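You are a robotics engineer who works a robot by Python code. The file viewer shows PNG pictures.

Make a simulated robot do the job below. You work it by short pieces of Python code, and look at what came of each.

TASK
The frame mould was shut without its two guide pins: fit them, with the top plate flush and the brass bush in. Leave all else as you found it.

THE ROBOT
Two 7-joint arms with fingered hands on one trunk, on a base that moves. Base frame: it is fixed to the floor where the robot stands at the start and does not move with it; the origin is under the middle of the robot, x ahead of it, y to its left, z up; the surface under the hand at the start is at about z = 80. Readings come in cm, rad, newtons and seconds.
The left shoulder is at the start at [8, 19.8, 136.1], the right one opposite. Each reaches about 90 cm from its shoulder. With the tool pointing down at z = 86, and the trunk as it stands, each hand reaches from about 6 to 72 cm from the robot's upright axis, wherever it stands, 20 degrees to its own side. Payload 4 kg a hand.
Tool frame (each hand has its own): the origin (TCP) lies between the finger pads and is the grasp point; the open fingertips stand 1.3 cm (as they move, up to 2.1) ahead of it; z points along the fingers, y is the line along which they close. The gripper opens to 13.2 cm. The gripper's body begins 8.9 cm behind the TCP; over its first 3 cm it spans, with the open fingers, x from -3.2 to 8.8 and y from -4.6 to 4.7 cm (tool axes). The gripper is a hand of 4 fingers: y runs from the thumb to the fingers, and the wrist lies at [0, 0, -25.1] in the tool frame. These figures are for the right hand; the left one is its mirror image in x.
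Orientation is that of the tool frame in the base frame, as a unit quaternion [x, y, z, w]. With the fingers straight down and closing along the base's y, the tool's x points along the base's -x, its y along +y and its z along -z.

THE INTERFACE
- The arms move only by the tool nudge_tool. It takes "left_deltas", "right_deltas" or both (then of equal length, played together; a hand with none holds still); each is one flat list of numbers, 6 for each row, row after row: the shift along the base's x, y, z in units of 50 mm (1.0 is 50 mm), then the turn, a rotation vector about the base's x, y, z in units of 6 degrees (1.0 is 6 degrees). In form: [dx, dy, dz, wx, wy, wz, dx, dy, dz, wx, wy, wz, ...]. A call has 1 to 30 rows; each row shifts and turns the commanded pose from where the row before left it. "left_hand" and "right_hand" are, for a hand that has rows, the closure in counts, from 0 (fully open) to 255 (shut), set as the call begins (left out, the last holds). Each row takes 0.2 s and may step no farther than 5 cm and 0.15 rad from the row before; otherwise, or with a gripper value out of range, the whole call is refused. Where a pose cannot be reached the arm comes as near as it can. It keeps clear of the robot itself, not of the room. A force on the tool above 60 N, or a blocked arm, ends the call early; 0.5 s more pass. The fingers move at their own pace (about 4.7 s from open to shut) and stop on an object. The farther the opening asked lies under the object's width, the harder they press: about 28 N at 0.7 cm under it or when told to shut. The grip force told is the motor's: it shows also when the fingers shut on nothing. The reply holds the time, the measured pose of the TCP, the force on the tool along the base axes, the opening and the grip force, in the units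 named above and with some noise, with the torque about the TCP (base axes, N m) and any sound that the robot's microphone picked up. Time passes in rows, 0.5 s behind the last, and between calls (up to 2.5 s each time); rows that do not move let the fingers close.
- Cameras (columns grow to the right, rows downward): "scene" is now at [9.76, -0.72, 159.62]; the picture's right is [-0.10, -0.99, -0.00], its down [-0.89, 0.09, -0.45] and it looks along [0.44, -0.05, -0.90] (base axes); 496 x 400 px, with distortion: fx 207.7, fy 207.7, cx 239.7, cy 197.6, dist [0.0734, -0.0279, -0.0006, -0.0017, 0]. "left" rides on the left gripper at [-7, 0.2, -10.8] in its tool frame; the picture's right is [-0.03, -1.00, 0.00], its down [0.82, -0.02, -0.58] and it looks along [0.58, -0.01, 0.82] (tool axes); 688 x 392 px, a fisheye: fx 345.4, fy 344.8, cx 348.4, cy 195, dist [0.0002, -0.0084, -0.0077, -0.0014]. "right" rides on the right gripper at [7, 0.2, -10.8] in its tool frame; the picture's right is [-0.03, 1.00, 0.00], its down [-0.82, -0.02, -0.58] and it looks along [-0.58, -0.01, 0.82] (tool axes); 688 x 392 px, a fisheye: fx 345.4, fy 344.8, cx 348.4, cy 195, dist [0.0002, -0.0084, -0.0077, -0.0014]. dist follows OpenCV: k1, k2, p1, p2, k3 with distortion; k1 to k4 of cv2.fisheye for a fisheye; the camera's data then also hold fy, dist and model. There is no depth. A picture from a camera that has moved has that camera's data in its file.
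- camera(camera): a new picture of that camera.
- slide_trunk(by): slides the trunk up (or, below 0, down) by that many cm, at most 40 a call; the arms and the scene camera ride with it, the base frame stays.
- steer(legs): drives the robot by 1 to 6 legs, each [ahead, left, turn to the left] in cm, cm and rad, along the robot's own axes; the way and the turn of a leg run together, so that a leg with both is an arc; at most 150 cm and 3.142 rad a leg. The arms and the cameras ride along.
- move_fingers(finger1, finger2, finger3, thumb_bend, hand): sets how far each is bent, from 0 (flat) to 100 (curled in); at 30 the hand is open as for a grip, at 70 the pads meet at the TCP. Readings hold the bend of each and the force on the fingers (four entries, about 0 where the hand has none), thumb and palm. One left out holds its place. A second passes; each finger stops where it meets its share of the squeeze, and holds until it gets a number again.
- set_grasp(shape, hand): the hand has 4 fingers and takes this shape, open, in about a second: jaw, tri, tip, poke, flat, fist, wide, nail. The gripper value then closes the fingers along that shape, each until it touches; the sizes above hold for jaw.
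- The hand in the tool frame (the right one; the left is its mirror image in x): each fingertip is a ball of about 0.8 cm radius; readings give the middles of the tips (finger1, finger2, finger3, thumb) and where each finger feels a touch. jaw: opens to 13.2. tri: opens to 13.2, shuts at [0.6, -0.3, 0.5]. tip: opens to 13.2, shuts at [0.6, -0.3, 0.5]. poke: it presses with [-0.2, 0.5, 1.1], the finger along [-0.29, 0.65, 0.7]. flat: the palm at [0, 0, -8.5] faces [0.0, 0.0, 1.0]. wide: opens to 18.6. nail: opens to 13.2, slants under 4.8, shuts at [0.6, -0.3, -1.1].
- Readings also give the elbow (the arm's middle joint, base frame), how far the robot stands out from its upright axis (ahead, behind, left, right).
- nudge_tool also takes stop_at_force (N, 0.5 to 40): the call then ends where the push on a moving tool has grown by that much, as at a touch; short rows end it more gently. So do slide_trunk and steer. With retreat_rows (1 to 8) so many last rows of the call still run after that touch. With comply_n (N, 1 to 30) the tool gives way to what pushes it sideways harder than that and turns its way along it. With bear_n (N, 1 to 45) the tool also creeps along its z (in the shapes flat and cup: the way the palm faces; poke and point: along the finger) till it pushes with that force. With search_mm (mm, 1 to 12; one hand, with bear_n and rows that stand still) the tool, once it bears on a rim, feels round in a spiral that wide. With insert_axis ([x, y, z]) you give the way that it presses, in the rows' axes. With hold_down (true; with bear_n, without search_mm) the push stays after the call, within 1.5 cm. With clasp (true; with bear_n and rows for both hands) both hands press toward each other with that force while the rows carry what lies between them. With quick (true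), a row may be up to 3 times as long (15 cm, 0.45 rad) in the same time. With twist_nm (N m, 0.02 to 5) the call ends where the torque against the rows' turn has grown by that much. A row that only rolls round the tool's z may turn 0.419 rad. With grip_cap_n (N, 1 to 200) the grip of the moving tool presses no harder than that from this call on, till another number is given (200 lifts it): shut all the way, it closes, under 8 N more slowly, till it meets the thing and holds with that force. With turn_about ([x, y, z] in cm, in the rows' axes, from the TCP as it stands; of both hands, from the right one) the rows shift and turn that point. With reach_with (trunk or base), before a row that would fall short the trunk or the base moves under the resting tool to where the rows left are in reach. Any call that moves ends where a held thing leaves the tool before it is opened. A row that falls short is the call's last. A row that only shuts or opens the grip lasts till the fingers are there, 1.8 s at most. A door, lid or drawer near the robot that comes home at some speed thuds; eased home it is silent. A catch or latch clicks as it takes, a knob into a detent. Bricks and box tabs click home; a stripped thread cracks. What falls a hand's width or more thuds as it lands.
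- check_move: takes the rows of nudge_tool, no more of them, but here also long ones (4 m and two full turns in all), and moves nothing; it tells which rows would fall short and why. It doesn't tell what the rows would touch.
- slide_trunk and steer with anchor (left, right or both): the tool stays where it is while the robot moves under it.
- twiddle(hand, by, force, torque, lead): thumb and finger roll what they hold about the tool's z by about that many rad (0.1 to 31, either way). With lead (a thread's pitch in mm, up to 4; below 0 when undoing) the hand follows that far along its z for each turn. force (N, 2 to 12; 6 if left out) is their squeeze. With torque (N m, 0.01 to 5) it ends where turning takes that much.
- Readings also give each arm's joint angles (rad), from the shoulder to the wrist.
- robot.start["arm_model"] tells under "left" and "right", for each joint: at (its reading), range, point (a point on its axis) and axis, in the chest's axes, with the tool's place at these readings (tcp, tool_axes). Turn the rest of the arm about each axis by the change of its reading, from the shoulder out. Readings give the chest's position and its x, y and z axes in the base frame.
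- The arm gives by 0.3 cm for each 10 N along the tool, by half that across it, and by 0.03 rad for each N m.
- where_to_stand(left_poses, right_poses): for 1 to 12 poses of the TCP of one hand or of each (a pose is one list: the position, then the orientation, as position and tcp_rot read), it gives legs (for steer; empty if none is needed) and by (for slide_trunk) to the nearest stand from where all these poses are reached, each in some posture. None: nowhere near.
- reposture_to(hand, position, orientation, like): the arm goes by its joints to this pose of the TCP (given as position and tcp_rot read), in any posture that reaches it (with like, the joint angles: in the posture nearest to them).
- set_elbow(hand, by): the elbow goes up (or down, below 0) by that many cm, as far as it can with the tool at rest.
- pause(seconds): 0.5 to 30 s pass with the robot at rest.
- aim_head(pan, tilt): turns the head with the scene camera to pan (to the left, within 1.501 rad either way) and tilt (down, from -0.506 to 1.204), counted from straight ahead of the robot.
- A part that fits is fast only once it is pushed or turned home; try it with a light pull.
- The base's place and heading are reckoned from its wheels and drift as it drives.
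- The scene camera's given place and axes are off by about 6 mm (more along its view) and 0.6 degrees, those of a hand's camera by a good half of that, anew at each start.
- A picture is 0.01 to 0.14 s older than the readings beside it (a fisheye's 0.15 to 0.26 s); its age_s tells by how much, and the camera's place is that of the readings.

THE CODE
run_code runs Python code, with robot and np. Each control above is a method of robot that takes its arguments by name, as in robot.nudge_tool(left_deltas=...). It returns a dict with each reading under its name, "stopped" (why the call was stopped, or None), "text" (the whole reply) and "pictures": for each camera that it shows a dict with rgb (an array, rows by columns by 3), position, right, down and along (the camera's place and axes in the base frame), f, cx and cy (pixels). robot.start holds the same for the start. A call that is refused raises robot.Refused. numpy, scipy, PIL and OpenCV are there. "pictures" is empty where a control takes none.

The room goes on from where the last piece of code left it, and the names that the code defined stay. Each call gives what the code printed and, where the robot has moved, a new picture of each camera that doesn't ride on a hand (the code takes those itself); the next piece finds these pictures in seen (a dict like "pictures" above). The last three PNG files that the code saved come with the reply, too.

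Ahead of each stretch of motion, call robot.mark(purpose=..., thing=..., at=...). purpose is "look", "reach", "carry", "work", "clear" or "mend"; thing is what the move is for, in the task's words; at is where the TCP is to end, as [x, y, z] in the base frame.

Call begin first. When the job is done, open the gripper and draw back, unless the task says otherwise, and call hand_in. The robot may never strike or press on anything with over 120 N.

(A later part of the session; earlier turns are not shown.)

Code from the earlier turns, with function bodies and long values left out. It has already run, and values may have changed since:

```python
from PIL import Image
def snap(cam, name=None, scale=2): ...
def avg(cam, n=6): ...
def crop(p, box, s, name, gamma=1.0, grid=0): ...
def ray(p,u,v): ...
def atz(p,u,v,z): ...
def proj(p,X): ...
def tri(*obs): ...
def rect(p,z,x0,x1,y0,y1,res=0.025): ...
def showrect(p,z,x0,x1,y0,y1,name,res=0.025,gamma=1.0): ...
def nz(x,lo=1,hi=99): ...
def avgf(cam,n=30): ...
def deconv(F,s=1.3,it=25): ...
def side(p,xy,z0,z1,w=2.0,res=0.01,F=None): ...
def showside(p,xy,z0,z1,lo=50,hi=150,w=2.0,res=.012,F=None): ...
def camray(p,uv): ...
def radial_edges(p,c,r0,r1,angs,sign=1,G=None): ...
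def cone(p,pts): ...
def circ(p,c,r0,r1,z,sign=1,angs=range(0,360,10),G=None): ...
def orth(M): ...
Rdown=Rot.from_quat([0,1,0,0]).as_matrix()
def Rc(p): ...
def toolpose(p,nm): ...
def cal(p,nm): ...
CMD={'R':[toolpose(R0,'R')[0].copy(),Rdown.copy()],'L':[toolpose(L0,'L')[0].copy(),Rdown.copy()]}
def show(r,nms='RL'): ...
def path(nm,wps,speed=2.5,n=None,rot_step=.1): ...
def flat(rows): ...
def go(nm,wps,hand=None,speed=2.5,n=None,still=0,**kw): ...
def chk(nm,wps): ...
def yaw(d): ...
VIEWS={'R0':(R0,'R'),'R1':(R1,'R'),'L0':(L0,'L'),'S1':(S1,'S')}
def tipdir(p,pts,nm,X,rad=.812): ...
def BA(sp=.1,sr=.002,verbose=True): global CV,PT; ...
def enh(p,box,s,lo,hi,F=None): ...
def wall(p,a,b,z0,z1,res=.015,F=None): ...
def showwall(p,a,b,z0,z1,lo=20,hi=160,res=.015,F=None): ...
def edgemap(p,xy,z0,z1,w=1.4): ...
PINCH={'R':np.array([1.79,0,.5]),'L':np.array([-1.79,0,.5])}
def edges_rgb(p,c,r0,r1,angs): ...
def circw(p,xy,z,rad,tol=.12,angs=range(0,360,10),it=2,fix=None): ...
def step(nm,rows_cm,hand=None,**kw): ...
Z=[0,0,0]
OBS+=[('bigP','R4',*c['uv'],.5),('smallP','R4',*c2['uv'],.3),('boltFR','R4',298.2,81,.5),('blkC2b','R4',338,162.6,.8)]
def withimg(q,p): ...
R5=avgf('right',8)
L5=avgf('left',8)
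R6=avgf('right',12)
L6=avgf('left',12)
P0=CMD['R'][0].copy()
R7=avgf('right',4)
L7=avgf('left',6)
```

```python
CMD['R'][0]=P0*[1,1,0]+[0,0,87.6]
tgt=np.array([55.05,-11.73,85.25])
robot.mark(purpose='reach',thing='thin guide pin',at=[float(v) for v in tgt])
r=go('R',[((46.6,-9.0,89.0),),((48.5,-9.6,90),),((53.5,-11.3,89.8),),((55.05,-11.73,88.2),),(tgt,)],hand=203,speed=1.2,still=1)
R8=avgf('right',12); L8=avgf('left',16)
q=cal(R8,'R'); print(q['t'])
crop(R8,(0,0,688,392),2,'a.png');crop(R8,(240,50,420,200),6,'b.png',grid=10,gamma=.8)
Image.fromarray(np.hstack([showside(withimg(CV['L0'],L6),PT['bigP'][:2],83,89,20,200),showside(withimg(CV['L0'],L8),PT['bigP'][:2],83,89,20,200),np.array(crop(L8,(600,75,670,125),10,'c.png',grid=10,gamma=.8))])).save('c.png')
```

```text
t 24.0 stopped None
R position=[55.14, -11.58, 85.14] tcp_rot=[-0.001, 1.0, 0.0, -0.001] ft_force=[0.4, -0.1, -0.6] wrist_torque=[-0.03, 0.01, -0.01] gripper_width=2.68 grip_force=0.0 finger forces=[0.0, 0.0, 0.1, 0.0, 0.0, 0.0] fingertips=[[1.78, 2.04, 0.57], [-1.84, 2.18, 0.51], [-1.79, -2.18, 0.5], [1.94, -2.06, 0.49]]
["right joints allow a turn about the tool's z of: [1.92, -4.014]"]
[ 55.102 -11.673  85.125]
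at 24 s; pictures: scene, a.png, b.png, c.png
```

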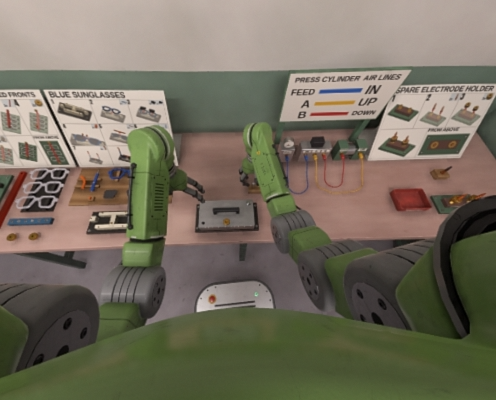

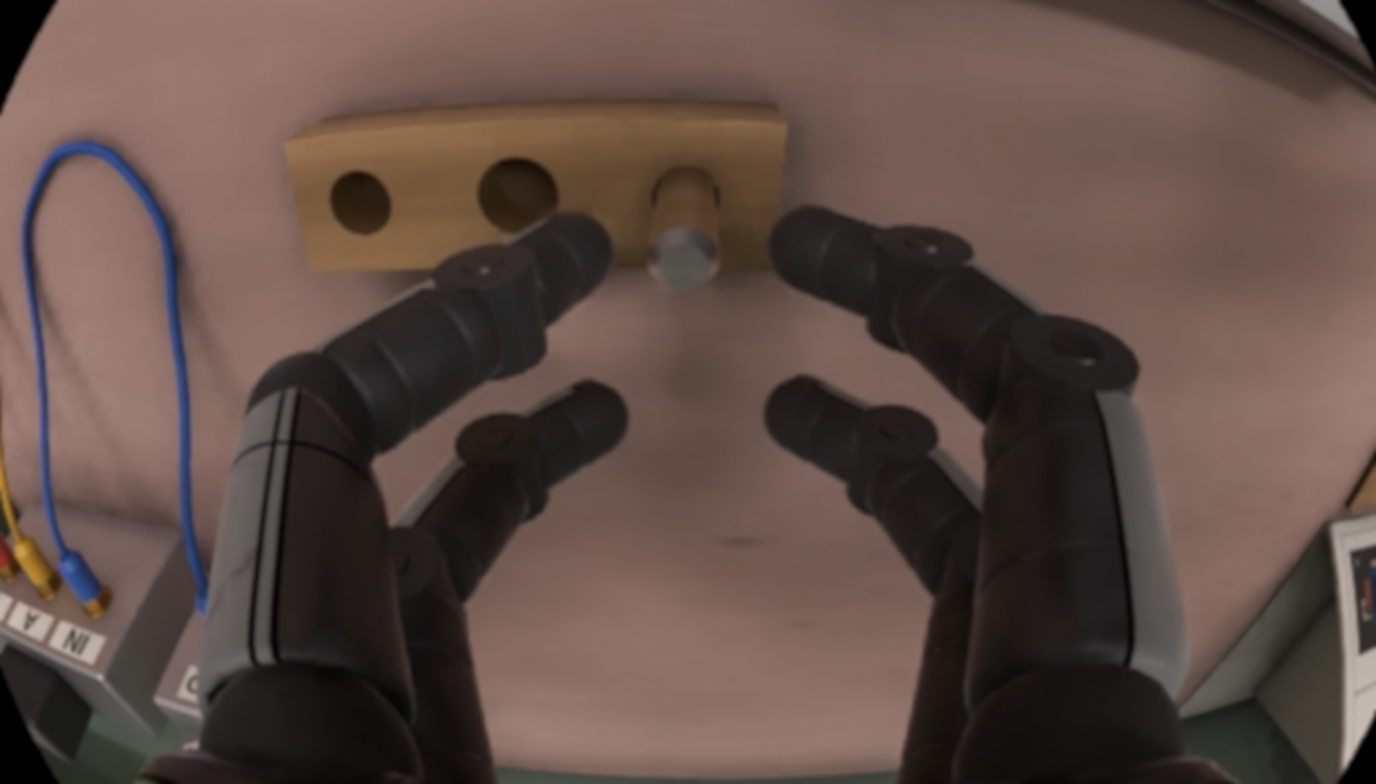

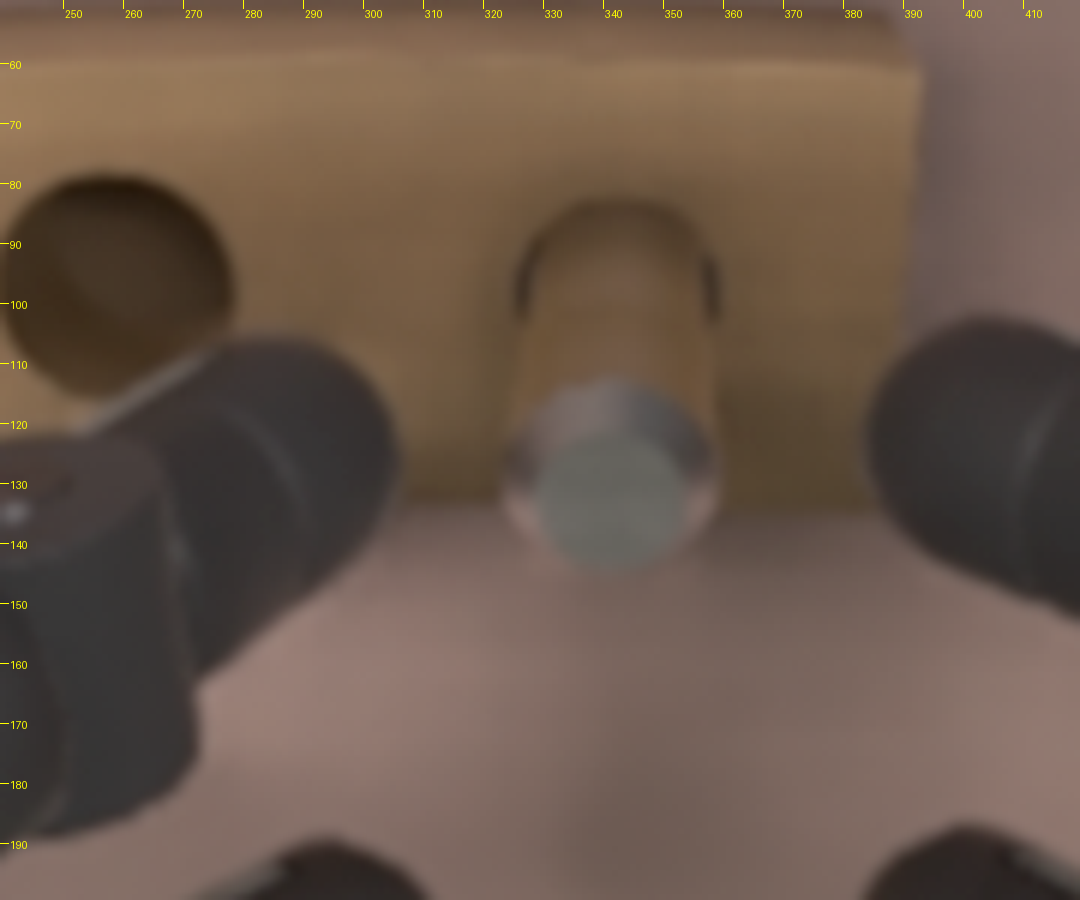

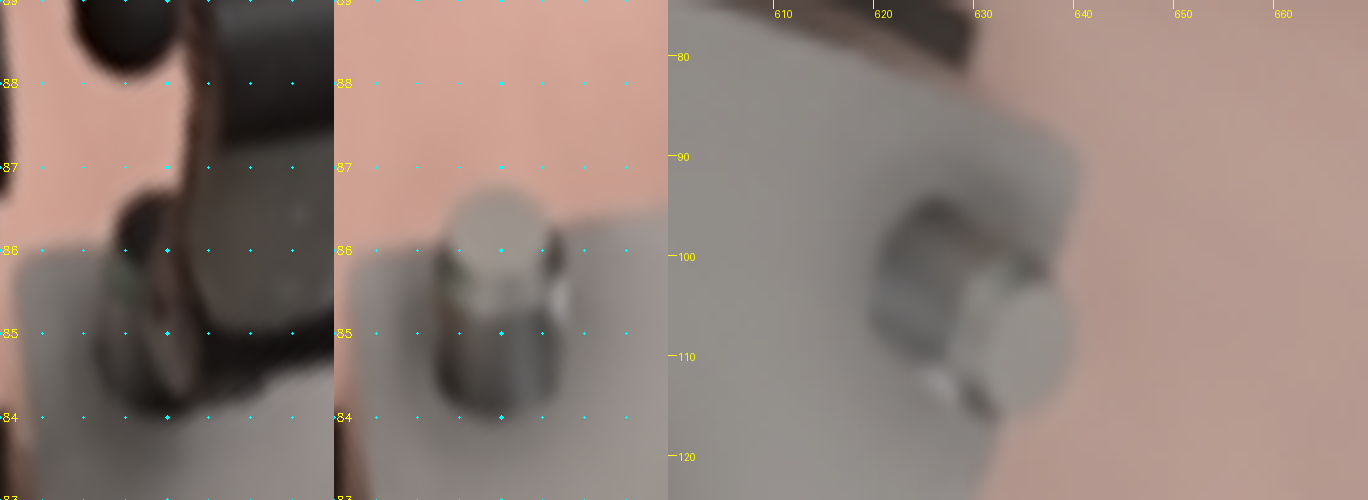

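```python
q=cal(R8,'R')
c=circw(q,atz(q,341.3,133,85.52)[:2],85.52,.41,.06); print(c)
c2=circw(q,atz(q,180,101,82.02)[:2],82.02,.78,.15); print(c2)
c3=circw(q,atz(q,259,97.5,82.02)[:2],82.02,.88,.15,range(70,350,10)); print(c3)
VIEWS['R8']=(R8,'R')
OBS=[o for o in OBS if o[:2]!=('pinB','R0')]
OBS+=[('pinS','R8',*c['uv'],.4),('blkR','R8',*c2['uv'],.3),('blkM','R8',*c3['uv'],.3),('blkL','R8',342.3,98,.8),('blkC2','R8',393.3,61.3,.7),('blkC2b','R8',387.5,51.5,1)]
BA()
q=CV['R8']; pin=atz(q,*c['uv'],PT['pinS'][2]); pinch=q['t']+q['Rt']@PINCH['R']; print('pin',pin,'pinch',pinch,pin-pinch)
YAW=80
hole=PT['smallP']; Ty=np.r_[hole[:2],90.0]-(yaw(YAW)@PINCH['R'])*[1,1,0]; print(Ty)
G=CMD['R'][0]
rR,_=path('R',[(G+[0,0,3],),(G+[-.3,1,6],),((52,0,92),yaw(25)),((46,10,92),yaw(55)),(Ty+[1,.3,1.5],yaw(YAW)),(Ty,)],n=28)
rL,_=path('L',[((38,29.5,97.04),)],n=12); rL=np.vstack([rL,np.zeros((16,6))])
print(robot.check_move(right_deltas=flat(np.vstack([rR,[[0,0,-.8,0,0,0]]])),left_deltas=flat(np.vstack([rL,np.zeros((1,6))])))['text'])
```

```text
{'xy': array([ 53.14 , -11.781]), 'd': 0.824, 'res': 0.007, 'n': 32, 'uv': array([341.32, 133.19])}
{'xy': array([ 52.739, -19.116]), 'd': 1.553, 'res': 0.004, 'n': 36, 'uv': array([179.56, 101.28])}
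{'xy': array([ 52.952, -15.357]), 'd': 1.764, 'res': 0.005, 'n': 28, 'uv': array([258.39,  97.99])}
R [-0.333  0.103  0.146] [0.153 0.26  0.083]
L [-0.036 -0.011  0.273] [-0.154 -0.207  0.291]
S [ 0.363 -0.062 -0.043] [ 0.255  0.457 -0.672]
R0 [ 0.029  0.042 -0.01 ] [-0.014 -0.001  0.   ] t [ 46.699 -26.118  94.58 ]
R1 [ 0.163 -0.072 -0.119] [-0.003 -0.017 -0.103] t [ 51.058 -21.194  88.387]
L0 [-0.083  0.062  0.03 ] [ 0.013  0.012 -0.054] t [43.347 15.152 97.07 ]
S1 [-0.    -0.007  0.001] [-0.022 -0.006  0.011] t [  9.8    -0.707 159.671]
R2 [-0.15   0.035  0.008] [0.019 0.032 0.037] t [ 52.377 -21.432  84.747]
R4 [ 0.049 -0.088 -0.004] [-0.021 -0.023  0.004] t [46.339 -8.868 90.196]
R8 [-0.006  0.022  0.084] [-0.032  0.003  0.037] t [ 55.096 -11.651  85.209]
baseFRb [ 46.492 -12.585  79.941] [0.076 0.08  0.129]
bigP [44.616 -8.83  84.778] [0.056 0.056 0.081]
blkC [ 54.332 -21.063  82.022] [0.083 0.059 0.095]
blkC2 [51.565 -9.692 82.014] [0.071 0.06  0.093]
blkC2b [51.56  -9.684 79.94 ] [0.079 0.062 0.119]
blkL [ 53.164 -11.768  82.021] [0.076 0.06  0.091]
blkM [ 52.963 -15.369  82.019] [0.071 0.05  0.09 ]
blkR [ 52.747 -19.168  82.02 ] [0.071 0.052 0.09 ]
boltFL [46.538 11.57  81.442] [0.084 0.092 0.109]
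boltFR [ 45.132 -11.683  81.442] [0.065 0.061 0.108]
boltNL [37.519 12.105 81.441] [0.101 0.097 0.109]
bush [37.364  0.509 85.585] [0.12  0.132 0.189]
feed1 [ 66.882 -30.264  86.235] [0.316 0.126 0.215]
feed2 [ 66.891 -26.69   86.364] [0.324 0.094 0.217]
feed3 [ 66.774 -26.68   87.894] [0.312 0.092 0.194]
pinB [ 50.576 -21.535  84.933] [0.325 0.064 0.713]
pinS [ 53.161 -11.743  85.568] [0.069 0.053 0.085]
smallP [38.035  9.243 84.778] [0.075 0.082 0.081]
bad [(('blkL', 'R0'), np.float64(2.1))] tips [0.6 2.2 1.8 0.4 1.3 1.1 0.9 0.7 2.4 1.1 0.6 0.9]
pin [ 53.162 -11.746  85.568] pinch [ 53.306 -11.655  84.71 ] [-0.144 -0.092  0.857]
[38.346 11.006 90.   ]
every row is in reach
left fingertips at the last pose, as now bent (base frame): [[39.6, 36.9, 96.5], [36.0, 36.9, 96.5], [36.0, 22.1, 96.5], [39.6, 22.1, 96.5]]
right fingertips at the last pose, as now bent (base frame): [[35.9, 9.7, 85.4], [36.4, 13.3, 85.5], [40.8, 12.5, 85.5], [40.0, 8.9, 85.5]]
at 24 s; pictures: scene
```

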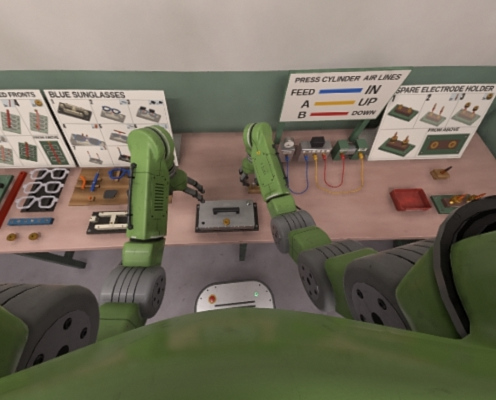

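```python
robot.mark(purpose='reach',thing='thin guide pin',at=[54.9,-11.8,85.2])
r=step('R',[[-.12,-.09,-.03]]+[Z]*6,hand=255,grip_cap_n=20)
R9=avgf('right',8); crop(R9,(260,50,440,220),6,'b.png',grid=10,gamma=.8); print(cal(R9,'R')['t'])
```

```text
t 25.9 stopped None
R position=[54.83, -11.84, 85.13] tcp_rot=[-0.001, 1.0, 0.001, 0.0] ft_force=[0.1, 0.1, 0.2] wrist_torque=[-0.02, -0.04, 0.0] gripper_width=0.42 grip_force=13.2 finger forces=[11.5, 0.1, 0.0, 0.1, 11.3, 0.1] fingertips=[[1.83, 1.14, 0.49], [-1.8, 0.53, 0.41], [-1.75, -0.5, 0.35], [1.94, -1.06, 0.48]]
['left_mean force: [0.11, -0.07, -0.08]', 'right_mean force: [0.0, -0.24, 0.27]', 'right_touch: [[1.82, 0.6, 0.57], -, -, [1.71, -0.61, 0.53]]', "right joints allow a turn about the tool's z of: [2.094, -4.014]"]
[ 54.857 -11.905  85.064]
at 26 s; pictures: scene, b.png
```

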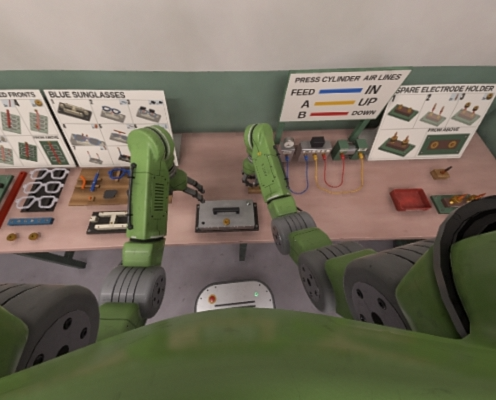

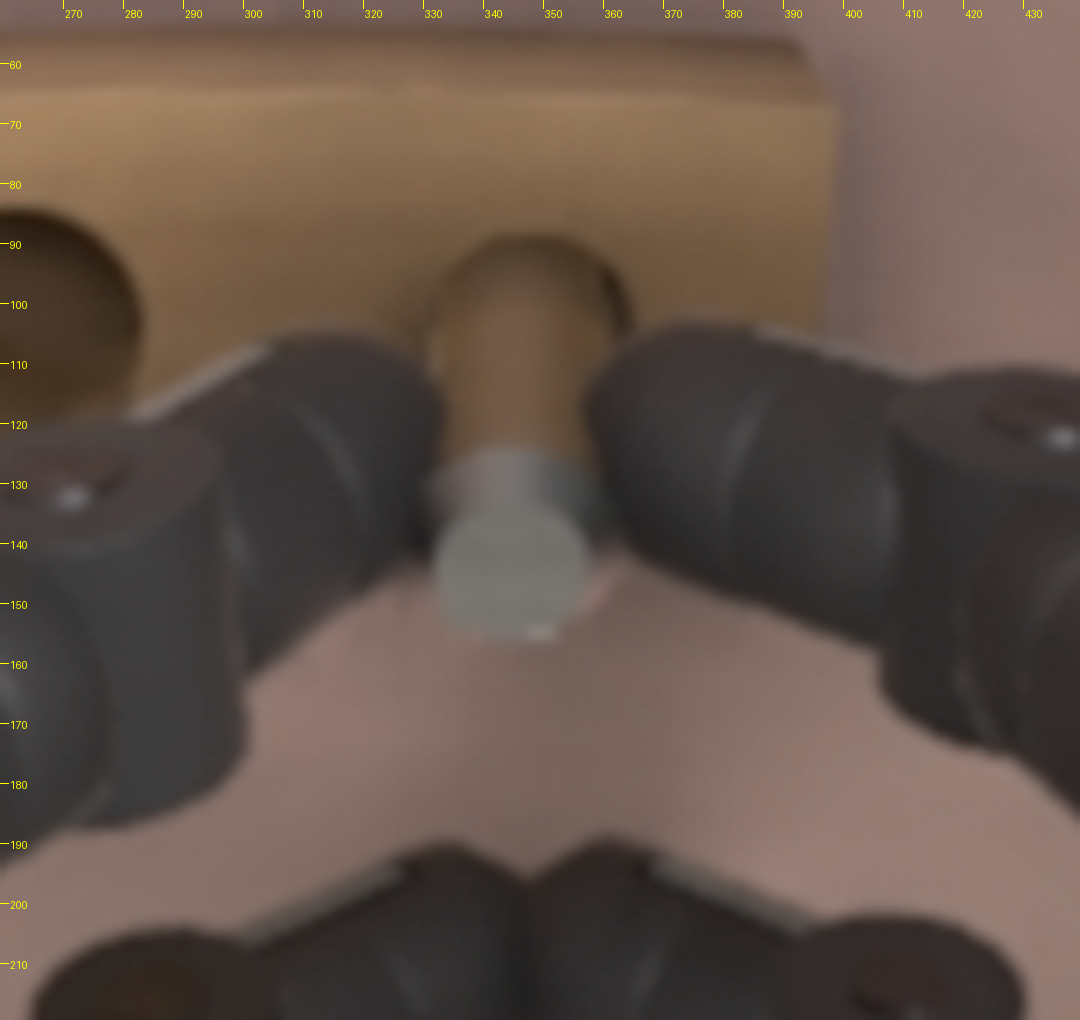

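```python
G=CMD['R'][0].copy()
Ty=np.array([38.36,10.93,90.2])
rR,eR=path('R',[(G+[0,0,3],),(G+[-.3,1,5.8],),((52,0,92),yaw(25)),((46,9.5,92),yaw(55)),(Ty+[1.2,.2,1.3],yaw(YAW)),(Ty,)],n=27)
rR=np.vstack([rR,np.zeros((2,6))])
rL,eL=path('L',[((38,29.5,97.04),)],n=10); rL=np.vstack([rL,np.zeros((19,6))])
robot.mark(purpose='carry',thing='thin guide pin',at=[float(v) for v in Ty])
r=robot.nudge_tool(right_deltas=flat(rR),left_deltas=flat(rL)); CMD['R']=list(eR); CMD['L']=list(eL); show(r)
R10=avgf('right',16); L10=avgf('left',16)
crop(R10,(0,0,688,392),2,'a.png'); crop(R10,(280,30,420,170),7,'b.png',grid=10,gamma=.8); crop(L10,(0,0,688,392),2,'c.png')
print(cal(R10,'R')['t'],cal(L10,'L')['t'],CMD['R'][0])
```

```text
t 29.3 stopped None
R position=[52.56, -2.31, 91.56] tcp_rot=[-0.166, 0.986, 0.0, -0.001] ft_force=[0.1, 0.3, -0.9] wrist_torque=[0.01, -0.02, -0.02] gripper_width=0.43 grip_force=20.1 finger forces=[17.8, 0.0, 0.0, 0.0, 17.7, 0.0] fingertips=[[1.83, 1.14, 0.49], [-1.8, 0.53, 0.41], [-1.75, -0.5, 0.35], [1.88, -1.02, 0.52]]
L position=[38.17, 28.69, 97.22] tcp_rot=[0.0, 1.0, -0.001, 0.0] ft_force=[-0.1, 0.2, -0.5] wrist_torque=[0.02, -0.01, -0.02] gripper_width=13.18 grip_force=0.1 finger forces=[0.0, 0.0, 0.0, 0.0, 0.1, 0.0] fingertips=[[-1.8, 7.39, 0.48], [1.77, 7.44, 0.58], [1.82, -7.4, 0.52], [-1.78, -7.42, 0.48]]
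["left hand out of reach, approached as far as the arm can: row 10 (row 10: the arm would meet the robot's body; short by 0.8 cm and 0.0 rad)", 'right_touch: [[1.73, 0.52, 0.45], -, -, [1.85, -0.58, 0.47]]', "left joints allow a turn about the tool's z of: [0.0, -6.109]", "right joints allow a turn about the tool's z of: [2.443, -3.84]"]
[52.522 -2.361 91.653] [38.1   28.642 97.293] [38.36 10.93 90.2 ]
at 29 s; pictures: scene, a.png, b.png, c.png
```

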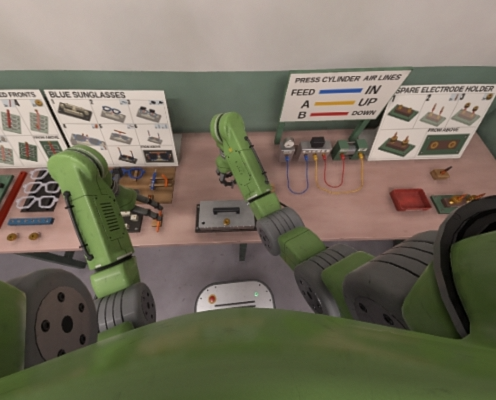

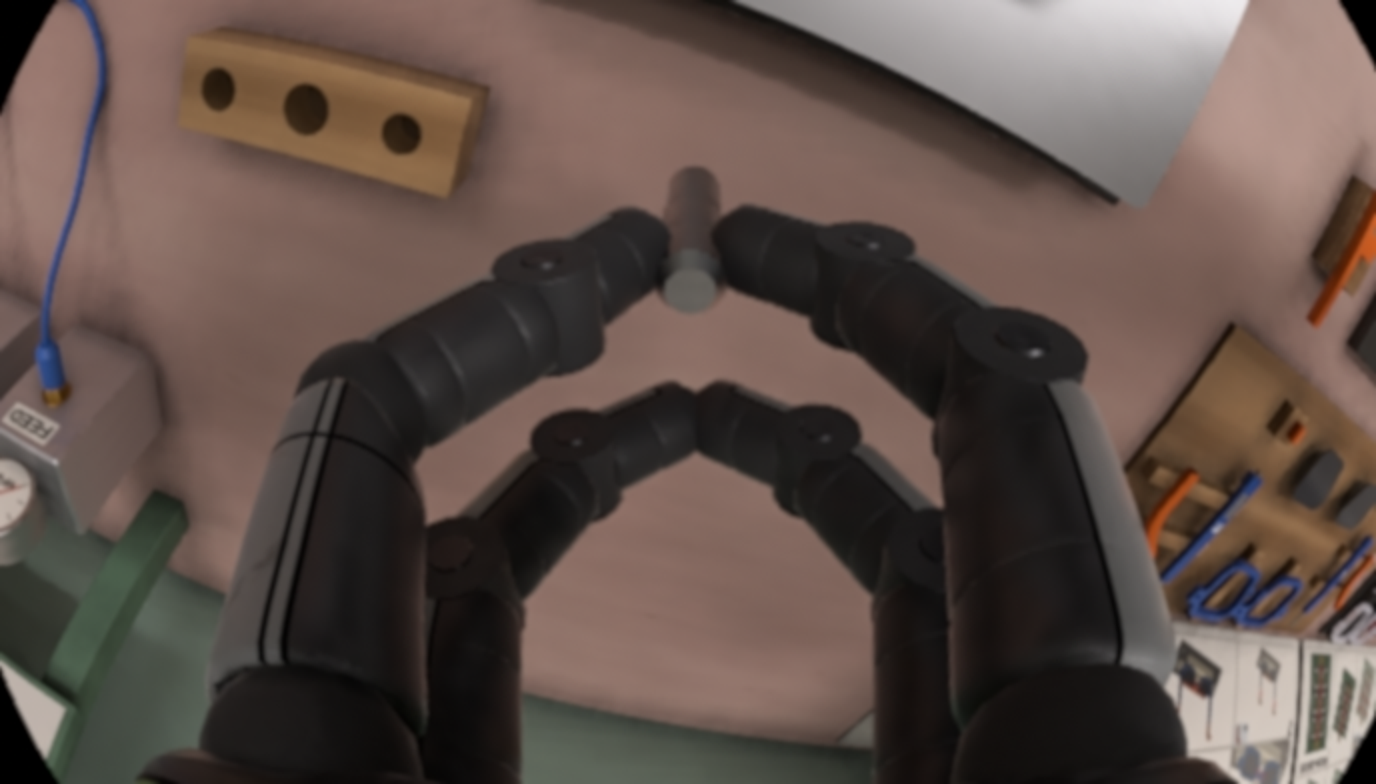

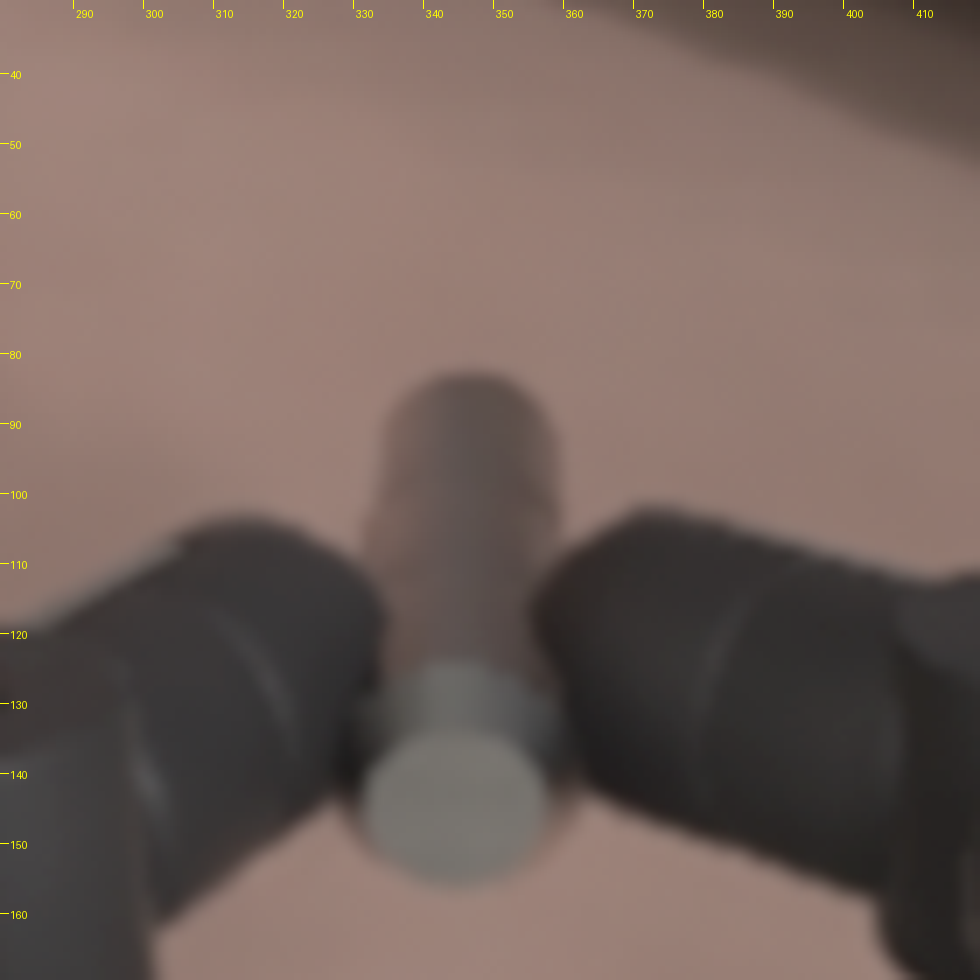

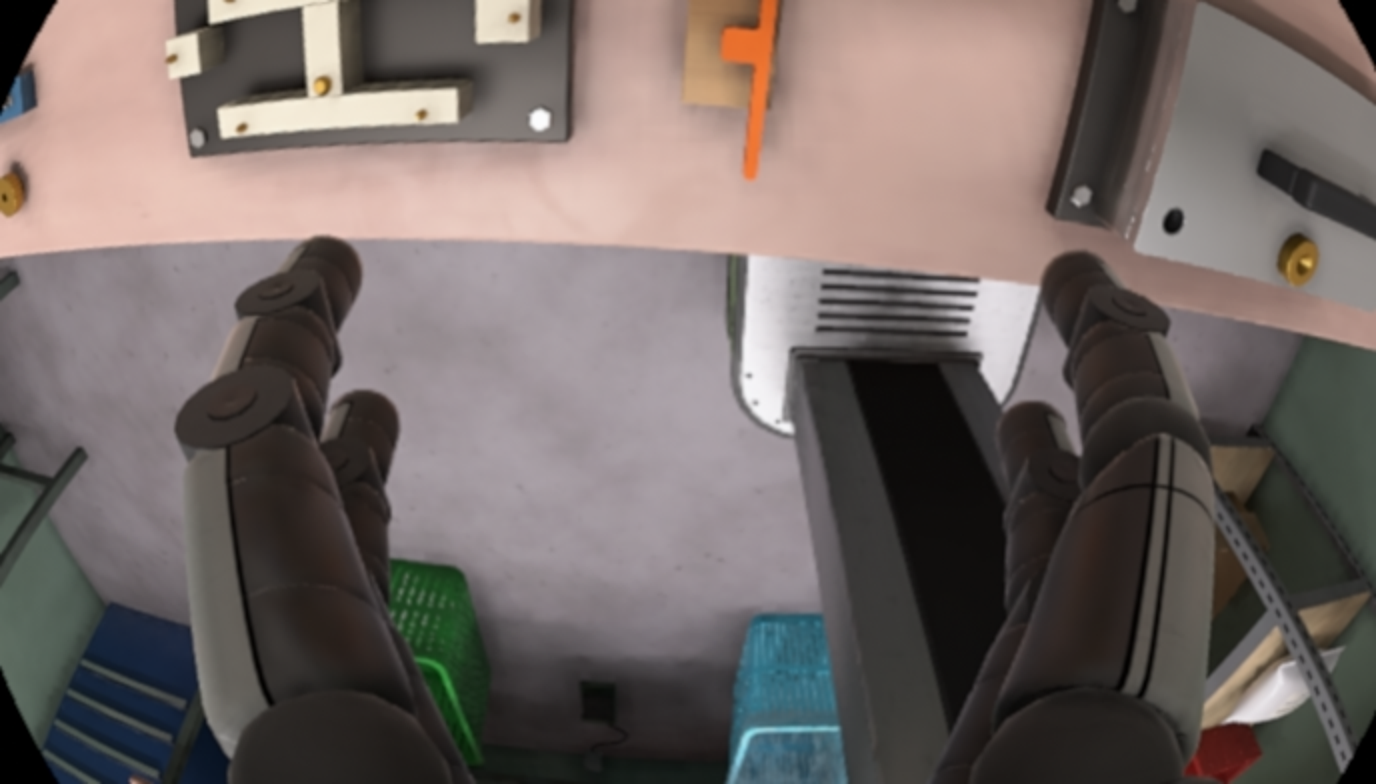

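```python
pos=G+rR[:10,:3].sum(0)*5; ya=rR[:10,5].sum()*6; print(pos,ya)
CMD['R']=[pos,yaw(ya)]; CMD['L']=[np.array([38.13,28.67,97.25]),Rdown.copy()]
q=cal(R10,'R'); qL=cal(L10,'L')
VIEWS['R10']=(R10,'R'); VIEWS['L10']=(L10,'L')
for n,uv,rad in(('blkR',(109,44.5),.78),('blkM',(153,54.5),.88),('blkL',(201,67),.68)):
    c=circw(q,atz(q,*uv,82.02)[:2],82.02,rad,.18); print(n,c); OBS.append((n,'R10',*c['uv'],.3))
c=circw(qL,atz(qL,586.5,110.5,84.78)[:2],84.78,.58,.2); print(c); OBS.append(('smallP','L10',*c['uv'],.3))
OBS.append(('boltNL','L10',540.5,97.7,.7))
BA()
def inhand(q,uv,zt,rad,angs,tol=.08):
    z=q['t'][2]-zt; c=circw(q,atz(q,*uv,z)[:2],z,rad,tol,angs,fix=rad); return q['Rt'].T@(np.r_[c['xy'],z]-q['t']),c['res'],c['n']
q=CV['R10']; print('top',inhand(q,(344.6,145),-.39,.41,range(0,360,10),.05),'foot',inhand(q,(346.7,95),4.31,.59,range(120,280,8)))
q=CV['R4']; print('thick top',inhand(q,(345.35,141.4),-.39,.62,range(0,360,10),.05),'foot',inhand(q,(347,92),4.31,.8,range(140,230,6),.06), 'hole',q['Rt'].T@(PT['bigP']-q['t']))
chk('R',[((46,9.5,92),yaw(55)),(Ty+[1.2,.2,1.3],yaw(YAW)),(Ty,),(Ty-[0,0,4],)])
```

```text
[52.602 -2.477 91.776] 19.276768455873615
blkR {'xy': array([ 52.714, -19.259]), 'd': 1.544, 'res': 0.007, 'n': 36, 'uv': array([108.49,  44.28])}
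blkM {'xy': array([ 52.929, -15.43 ]), 'd': 1.756, 'res': 0.005, 'n': 36, 'uv': array([152.36,  54.35])}
blkL {'xy': array([ 53.127, -11.819]), 'd': 1.353, 'res': 0.004, 'n': 36, 'uv': array([200.11,  66.68])}
{'xy': array([37.958,  9.008]), 'd': 1.142, 'res': 0.01, 'n': 36, 'uv': array([586.41, 110.27])}
R [-0.294  0.069  0.161] [0.031 0.078 0.043]
L [-0.04   0.     0.277] [-0.14  -0.179  0.248]
S [ 0.601 -0.149  0.305] [ 0.178  0.291 -0.617]
R0 [ 0.007  0.058 -0.024] [-0.024 -0.002  0.014] t [ 46.677 -26.102  94.566]
R1 [ 0.157 -0.054 -0.095] [ 0.003 -0.    -0.049] t [ 51.053 -21.176  88.412]
L0 [-0.131 -0.006  0.044] [-0.004  0.018 -0.041] t [43.299 15.084 97.084]
S1 [ 0.003 -0.011 -0.005] [-0.018 -0.006  0.012] t [  9.803  -0.711 159.665]
R2 [-0.186  0.052  0.039] [ 0.034  0.033 -0.038] t [ 52.342 -21.414  84.777]
R4 [ 0.03  -0.111  0.019] [-0.015 -0.019  0.004] t [46.32  -8.891 90.219]
R8 [-0.034  0.029  0.145] [-0.049  0.001  0.044] t [ 55.068 -11.644  85.27 ]
R10 [ 0.013 -0.007 -0.   ] [ 0.002 -0.004  0.007] t [52.534 -2.368 91.653]
L10 [ 0.013  0.053 -0.043] [ 0.034 -0.009  0.003] t [38.113 28.695 97.251]
baseFRb [ 46.482 -12.592  80.045] [0.072 0.078 0.12 ]
bigP [44.593 -8.849 84.851] [0.051 0.051 0.071]
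blkC [ 54.295 -21.038  82.105] [0.078 0.059 0.085]
blkC2 [51.535 -9.691 82.099] [0.065 0.055 0.082]
blkC2b [51.534 -9.682 80.045] [0.074 0.058 0.11 ]
blkL [ 53.132 -11.763  82.104] [0.067 0.049 0.08 ]
blkM [ 52.934 -15.353  82.103] [0.065 0.048 0.08 ]
blkR [ 52.72  -19.146  82.103] [0.065 0.052 0.08 ]
boltFL [46.494 11.51  81.519] [0.078 0.076 0.097]
boltFR [ 45.122 -11.685  81.518] [0.06  0.058 0.095]
boltNL [37.483 12.029 81.519] [0.086 0.08  0.097]
bush [37.36   0.478 85.673] [0.115 0.126 0.184]
feed1 [ 66.862 -30.212  86.305] [0.314 0.124 0.212]
feed2 [ 66.858 -26.641  86.445] [0.321 0.092 0.212]
feed3 [ 66.735 -26.634  87.974] [0.308 0.09  0.189]
pinB [ 52.036 -21.647  81.699] [0.549 0.075 1.21 ]
pinS [ 53.121 -11.743  85.639] [0.062 0.048 0.077]
smallP [38.02   9.182 84.858] [0.064 0.065 0.072]
bad [(('blkL', 'R0'), np.float64(2.2)), (('pinB', 'S1'), np.float64(4.0))] tips [0.6 2.2 1.7 0.7 1.2 1.2 0.9 0.9 2.4 1.2 0.9 1. ]
top (array([ 1.502, -0.016, -0.384]), 0.016, 13) foot (array([1.68 , 0.031, 4.316]), 0.004, 20)
thick top (array([ 1.64 ,  0.022, -0.391]), 0.012, 18) foot (array([1.814, 0.04 , 4.309]), 0.004, 14) hole [1.728 0.046 5.367]
every row is in reach
right fingertips at the last pose, as now bent (base frame): [[36.9, 9.5, 85.7], [38.1, 12.9, 85.8], [39.1, 12.7, 85.8], [39.0, 9.0, 85.7]]
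at 29 s; pictures: scene
```

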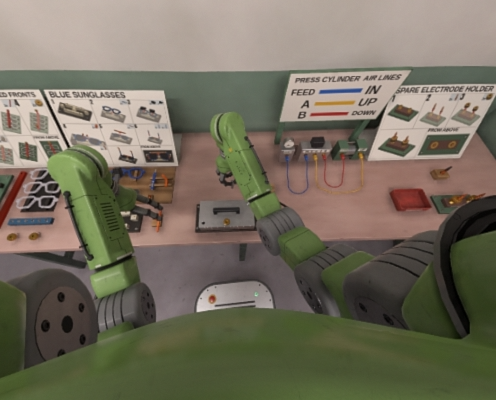

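```python
OBS=[o for o in OBS if o[0]!='pinB']
Ty=np.array([38.39,10.70,90.25])
robot.mark(purpose='carry',thing='thin guide pin',at=[float(v) for v in Ty])
r=go('R',[((49.5,5,92),yaw(40)),((45,9.8,92),yaw(58)),(Ty+[1.2,.1,1.3],yaw(YAW)),(Ty,)],n=18,still=1)
R11=avgf('right',16); L11=avgf('left',16)
crop(R11,(0,0,688,392),2,'a.png'); crop(R11,(280,30,420,170),7,'b.png',grid=10,gamma=.8)
qL=withimg(CV['L10'],L11)
Image.fromarray(np.hstack([showside(qL,PT['smallP'][:2],83,93,20,200),showside(cal(R11,'R'),PT['smallP'][:2],83,93,20,200)])).save('c.png')
print(cal(R11,'R')['t'],cal(L11,'L')['t'],CMD['R'][0])
```

```text
t 33.3 stopped None
R position=[38.46, 10.94, 90.18] tcp_rot=[-0.642, 0.767, 0.001, -0.002] ft_force=[-0.3, 0.5, -1.2] wrist_torque=[-0.02, -0.02, 0.04] gripper_width=0.43 grip_force=20.3 finger forces=[18.1, 0.0, 0.1, 0.0, 17.8, 0.0] fingertips=[[1.83, 1.14, 0.49], [-1.8, 0.53, 0.41], [-1.75, -0.5, 0.35], [1.88, -1.02, 0.52]]
['right_touch: [[1.81, 0.64, 0.5], -, -, [1.81, -0.59, 0.55]]', "right joints allow a turn about the tool's z of: [3.142, -3.142]"]
[38.438 10.74  90.248] [38.107 28.659 97.285] [38.39 10.7  90.25]
at 33 s; pictures: scene, a.png, b.png, c.png
```

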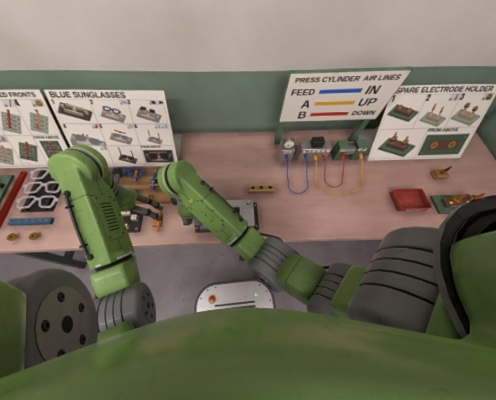

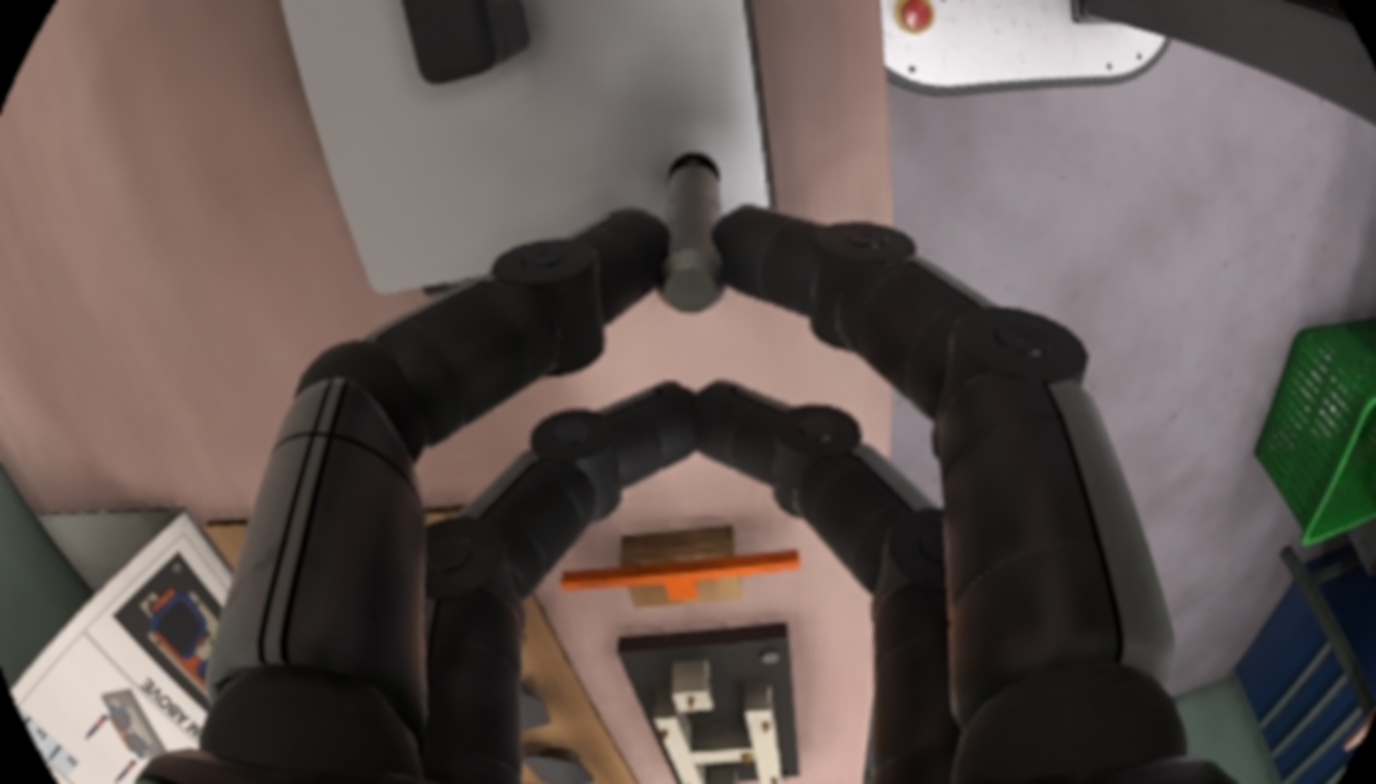

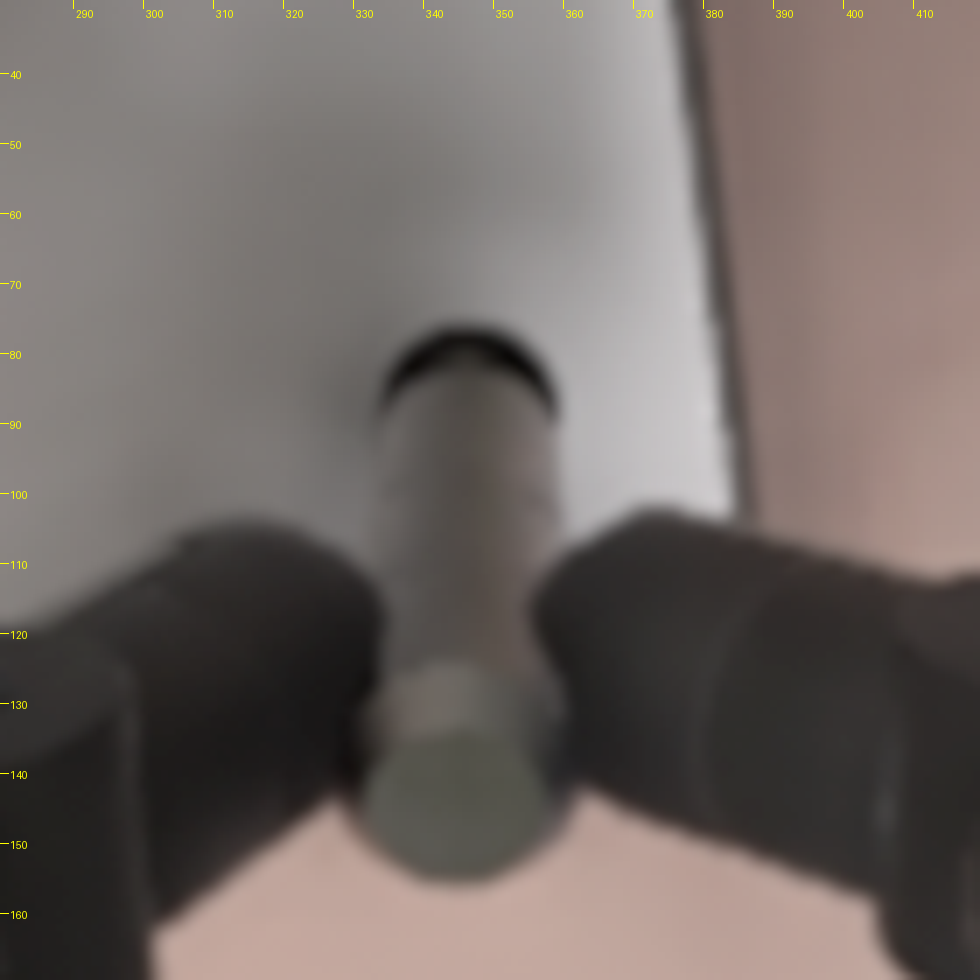

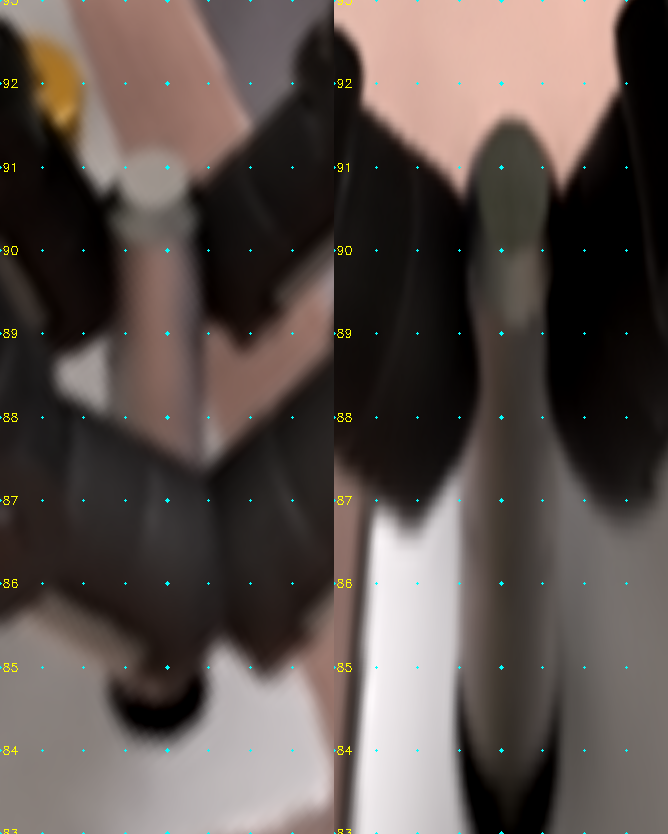

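```python
q=cal(R11,'R')
h,res_,n_=inhand(q,(346.3,88),q['t'][2]-84.85,.59,range(195,330,6),.1); print('hole in tool',h,res_,n_)
d=q['Rt']@np.array([h[0]-1.64,h[1]-.03,0]); d[2]=0; print('correction',d)
assert np.linalg.norm(d)<.3
robot.mark(purpose='work',thing='thin guide pin',at=[float(v) for v in CMD['R'][0]+d-[0,0,3.9]])
r=step('R',[list(d+[0,0,-.3])]+[[0,0,-.3]]*12,stop_at_force=7)
R12=avgf('right',8); L12=avgf('left',8)
crop(R12,(280,30,420,190),6,'b.png',grid=10,gamma=.8); crop(L12,(540,70,688,170),7,'c.png',grid=10,gamma=.8)
print(cal(R12,'R')['t'],CMD['R'][0])
```

```text
hole in tool [1.695 0.027 5.401] 0.003 23
correction [-0.007 -0.055  0.   ]
t 36.3 stopped None
R position=[38.47, 10.77, 86.28] tcp_rot=[-0.641, 0.767, 0.001, -0.004] ft_force=[-2.4, 0.8, 1.2] wrist_torque=[-0.02, 0.06, -0.03] gripper_width=0.41 grip_force=20.2 finger forces=[20.5, 0.0, 0.0, 0.0, 17.5, 0.1] fingertips=[[1.83, 1.14, 0.49], [-1.8, 0.53, 0.41], [-1.75, -0.5, 0.35], [1.88, -1.02, 0.52]]
['right_touch: [[1.82, 0.69, 0.7], -, -, [1.76, -0.4, 0.48]]', "right joints allow a turn about the tool's z of: [2.967, -3.316]"]
[38.407 10.8   86.347] [38.383 10.645 86.35 ]
at 36 s; pictures: scene, b.png, c.png
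```

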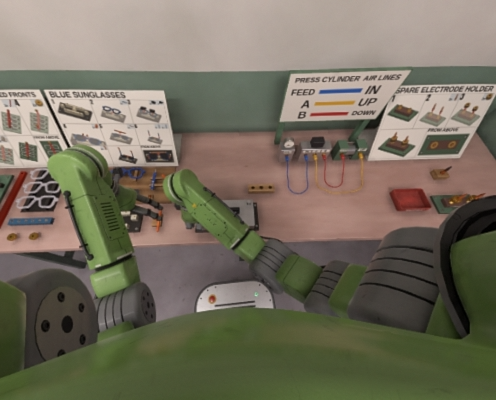

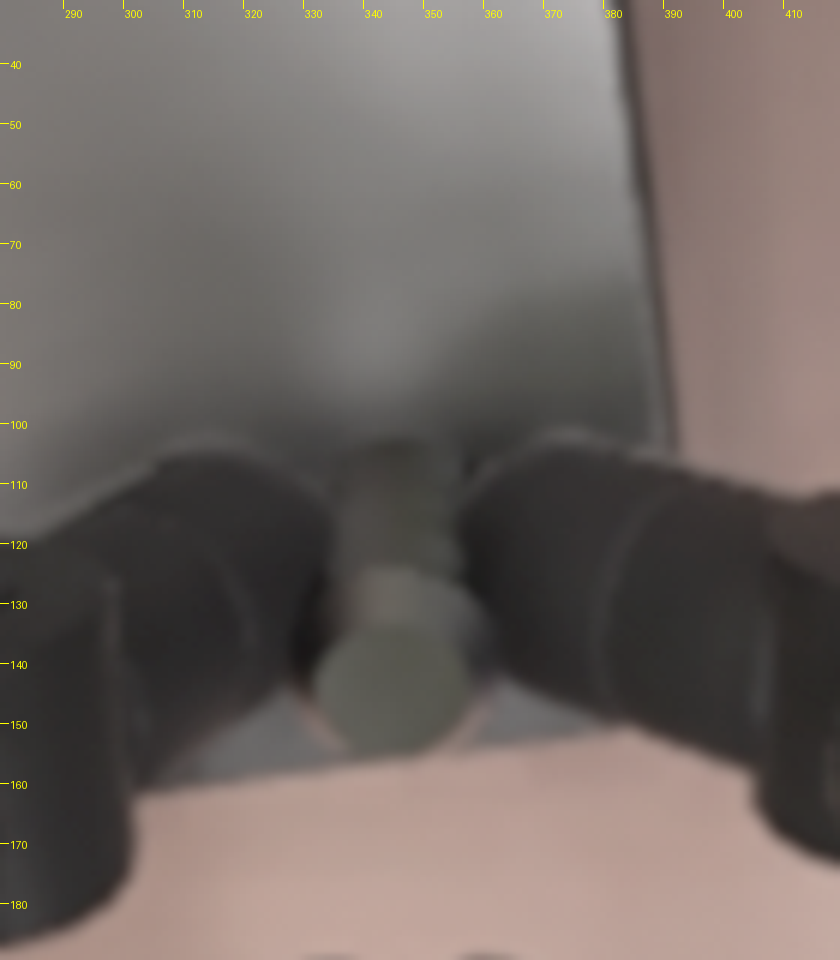

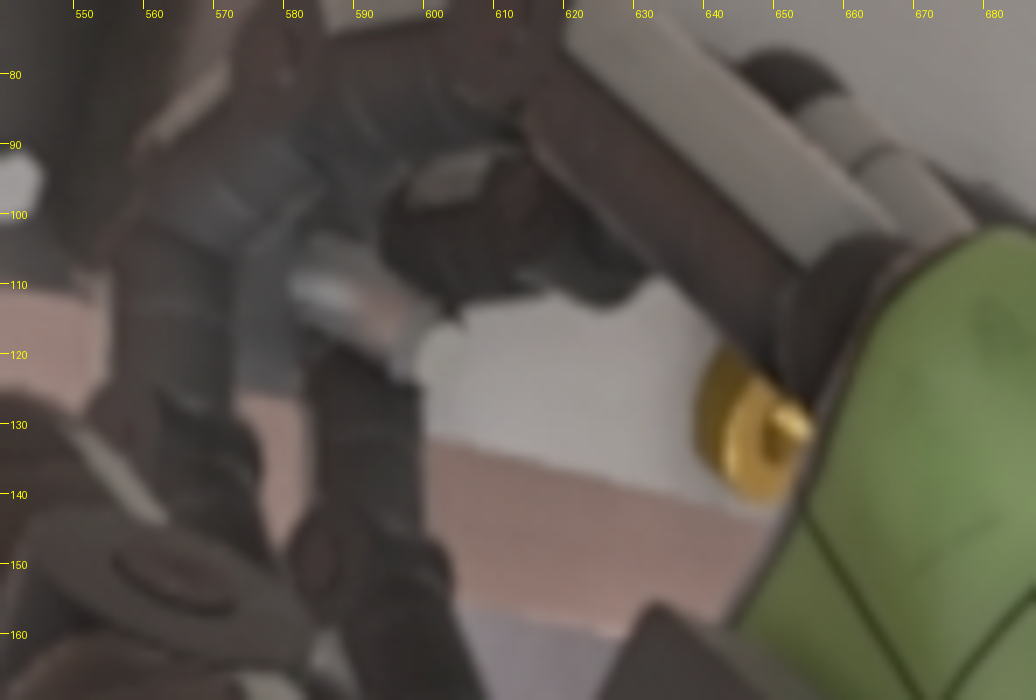

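```python
robot.mark(purpose='clear',thing='thin guide pin',at=[38.3,10.8,88.35])
r=step('R',[Z]*4+[[0,0,.5],[-.04,.05,.8],[-.04,.05,.7]],hand=212)
R13=avgf('right',12); L13=avgf('left',12)
crop(R13,(280,30,420,190),6,'b.png',grid=10,gamma=.8); crop(L13,(540,70,688,170),7,'c.png',grid=10,gamma=.8)
Image.fromarray(np.hstack([showside(withimg(CV['L10'],L12),PT['smallP'][:2],83,89,20,200),showside(withimg(CV['L10'],L13),PT['smallP'][:2],83,89,20,200),showside(cal(R13,'R'),PT['smallP'][:2],83,89,20,200)])).save('a.png')
```

```text
t 39.0 stopped None
R position=[38.46, 11.05, 88.24] tcp_rot=[-0.641, 0.767, 0.002, -0.003] ft_force=[0.5, 0.3, -0.6] wrist_torque=[0.04, 0.01, 0.02] gripper_width=2.38 grip_force=0.1 finger forces=[0.1, 0.0, 0.0, 0.0, 0.0, 0.1] fingertips=[[1.81, 1.95, 0.49], [-1.8, 1.89, 0.52], [-1.86, -1.92, 0.57], [1.84, -1.94, 0.49]]
["right joints allow a turn about the tool's z of: [2.967, -3.316]"]
at 39 s; pictures: scene, b.png, c.png, a.png
```

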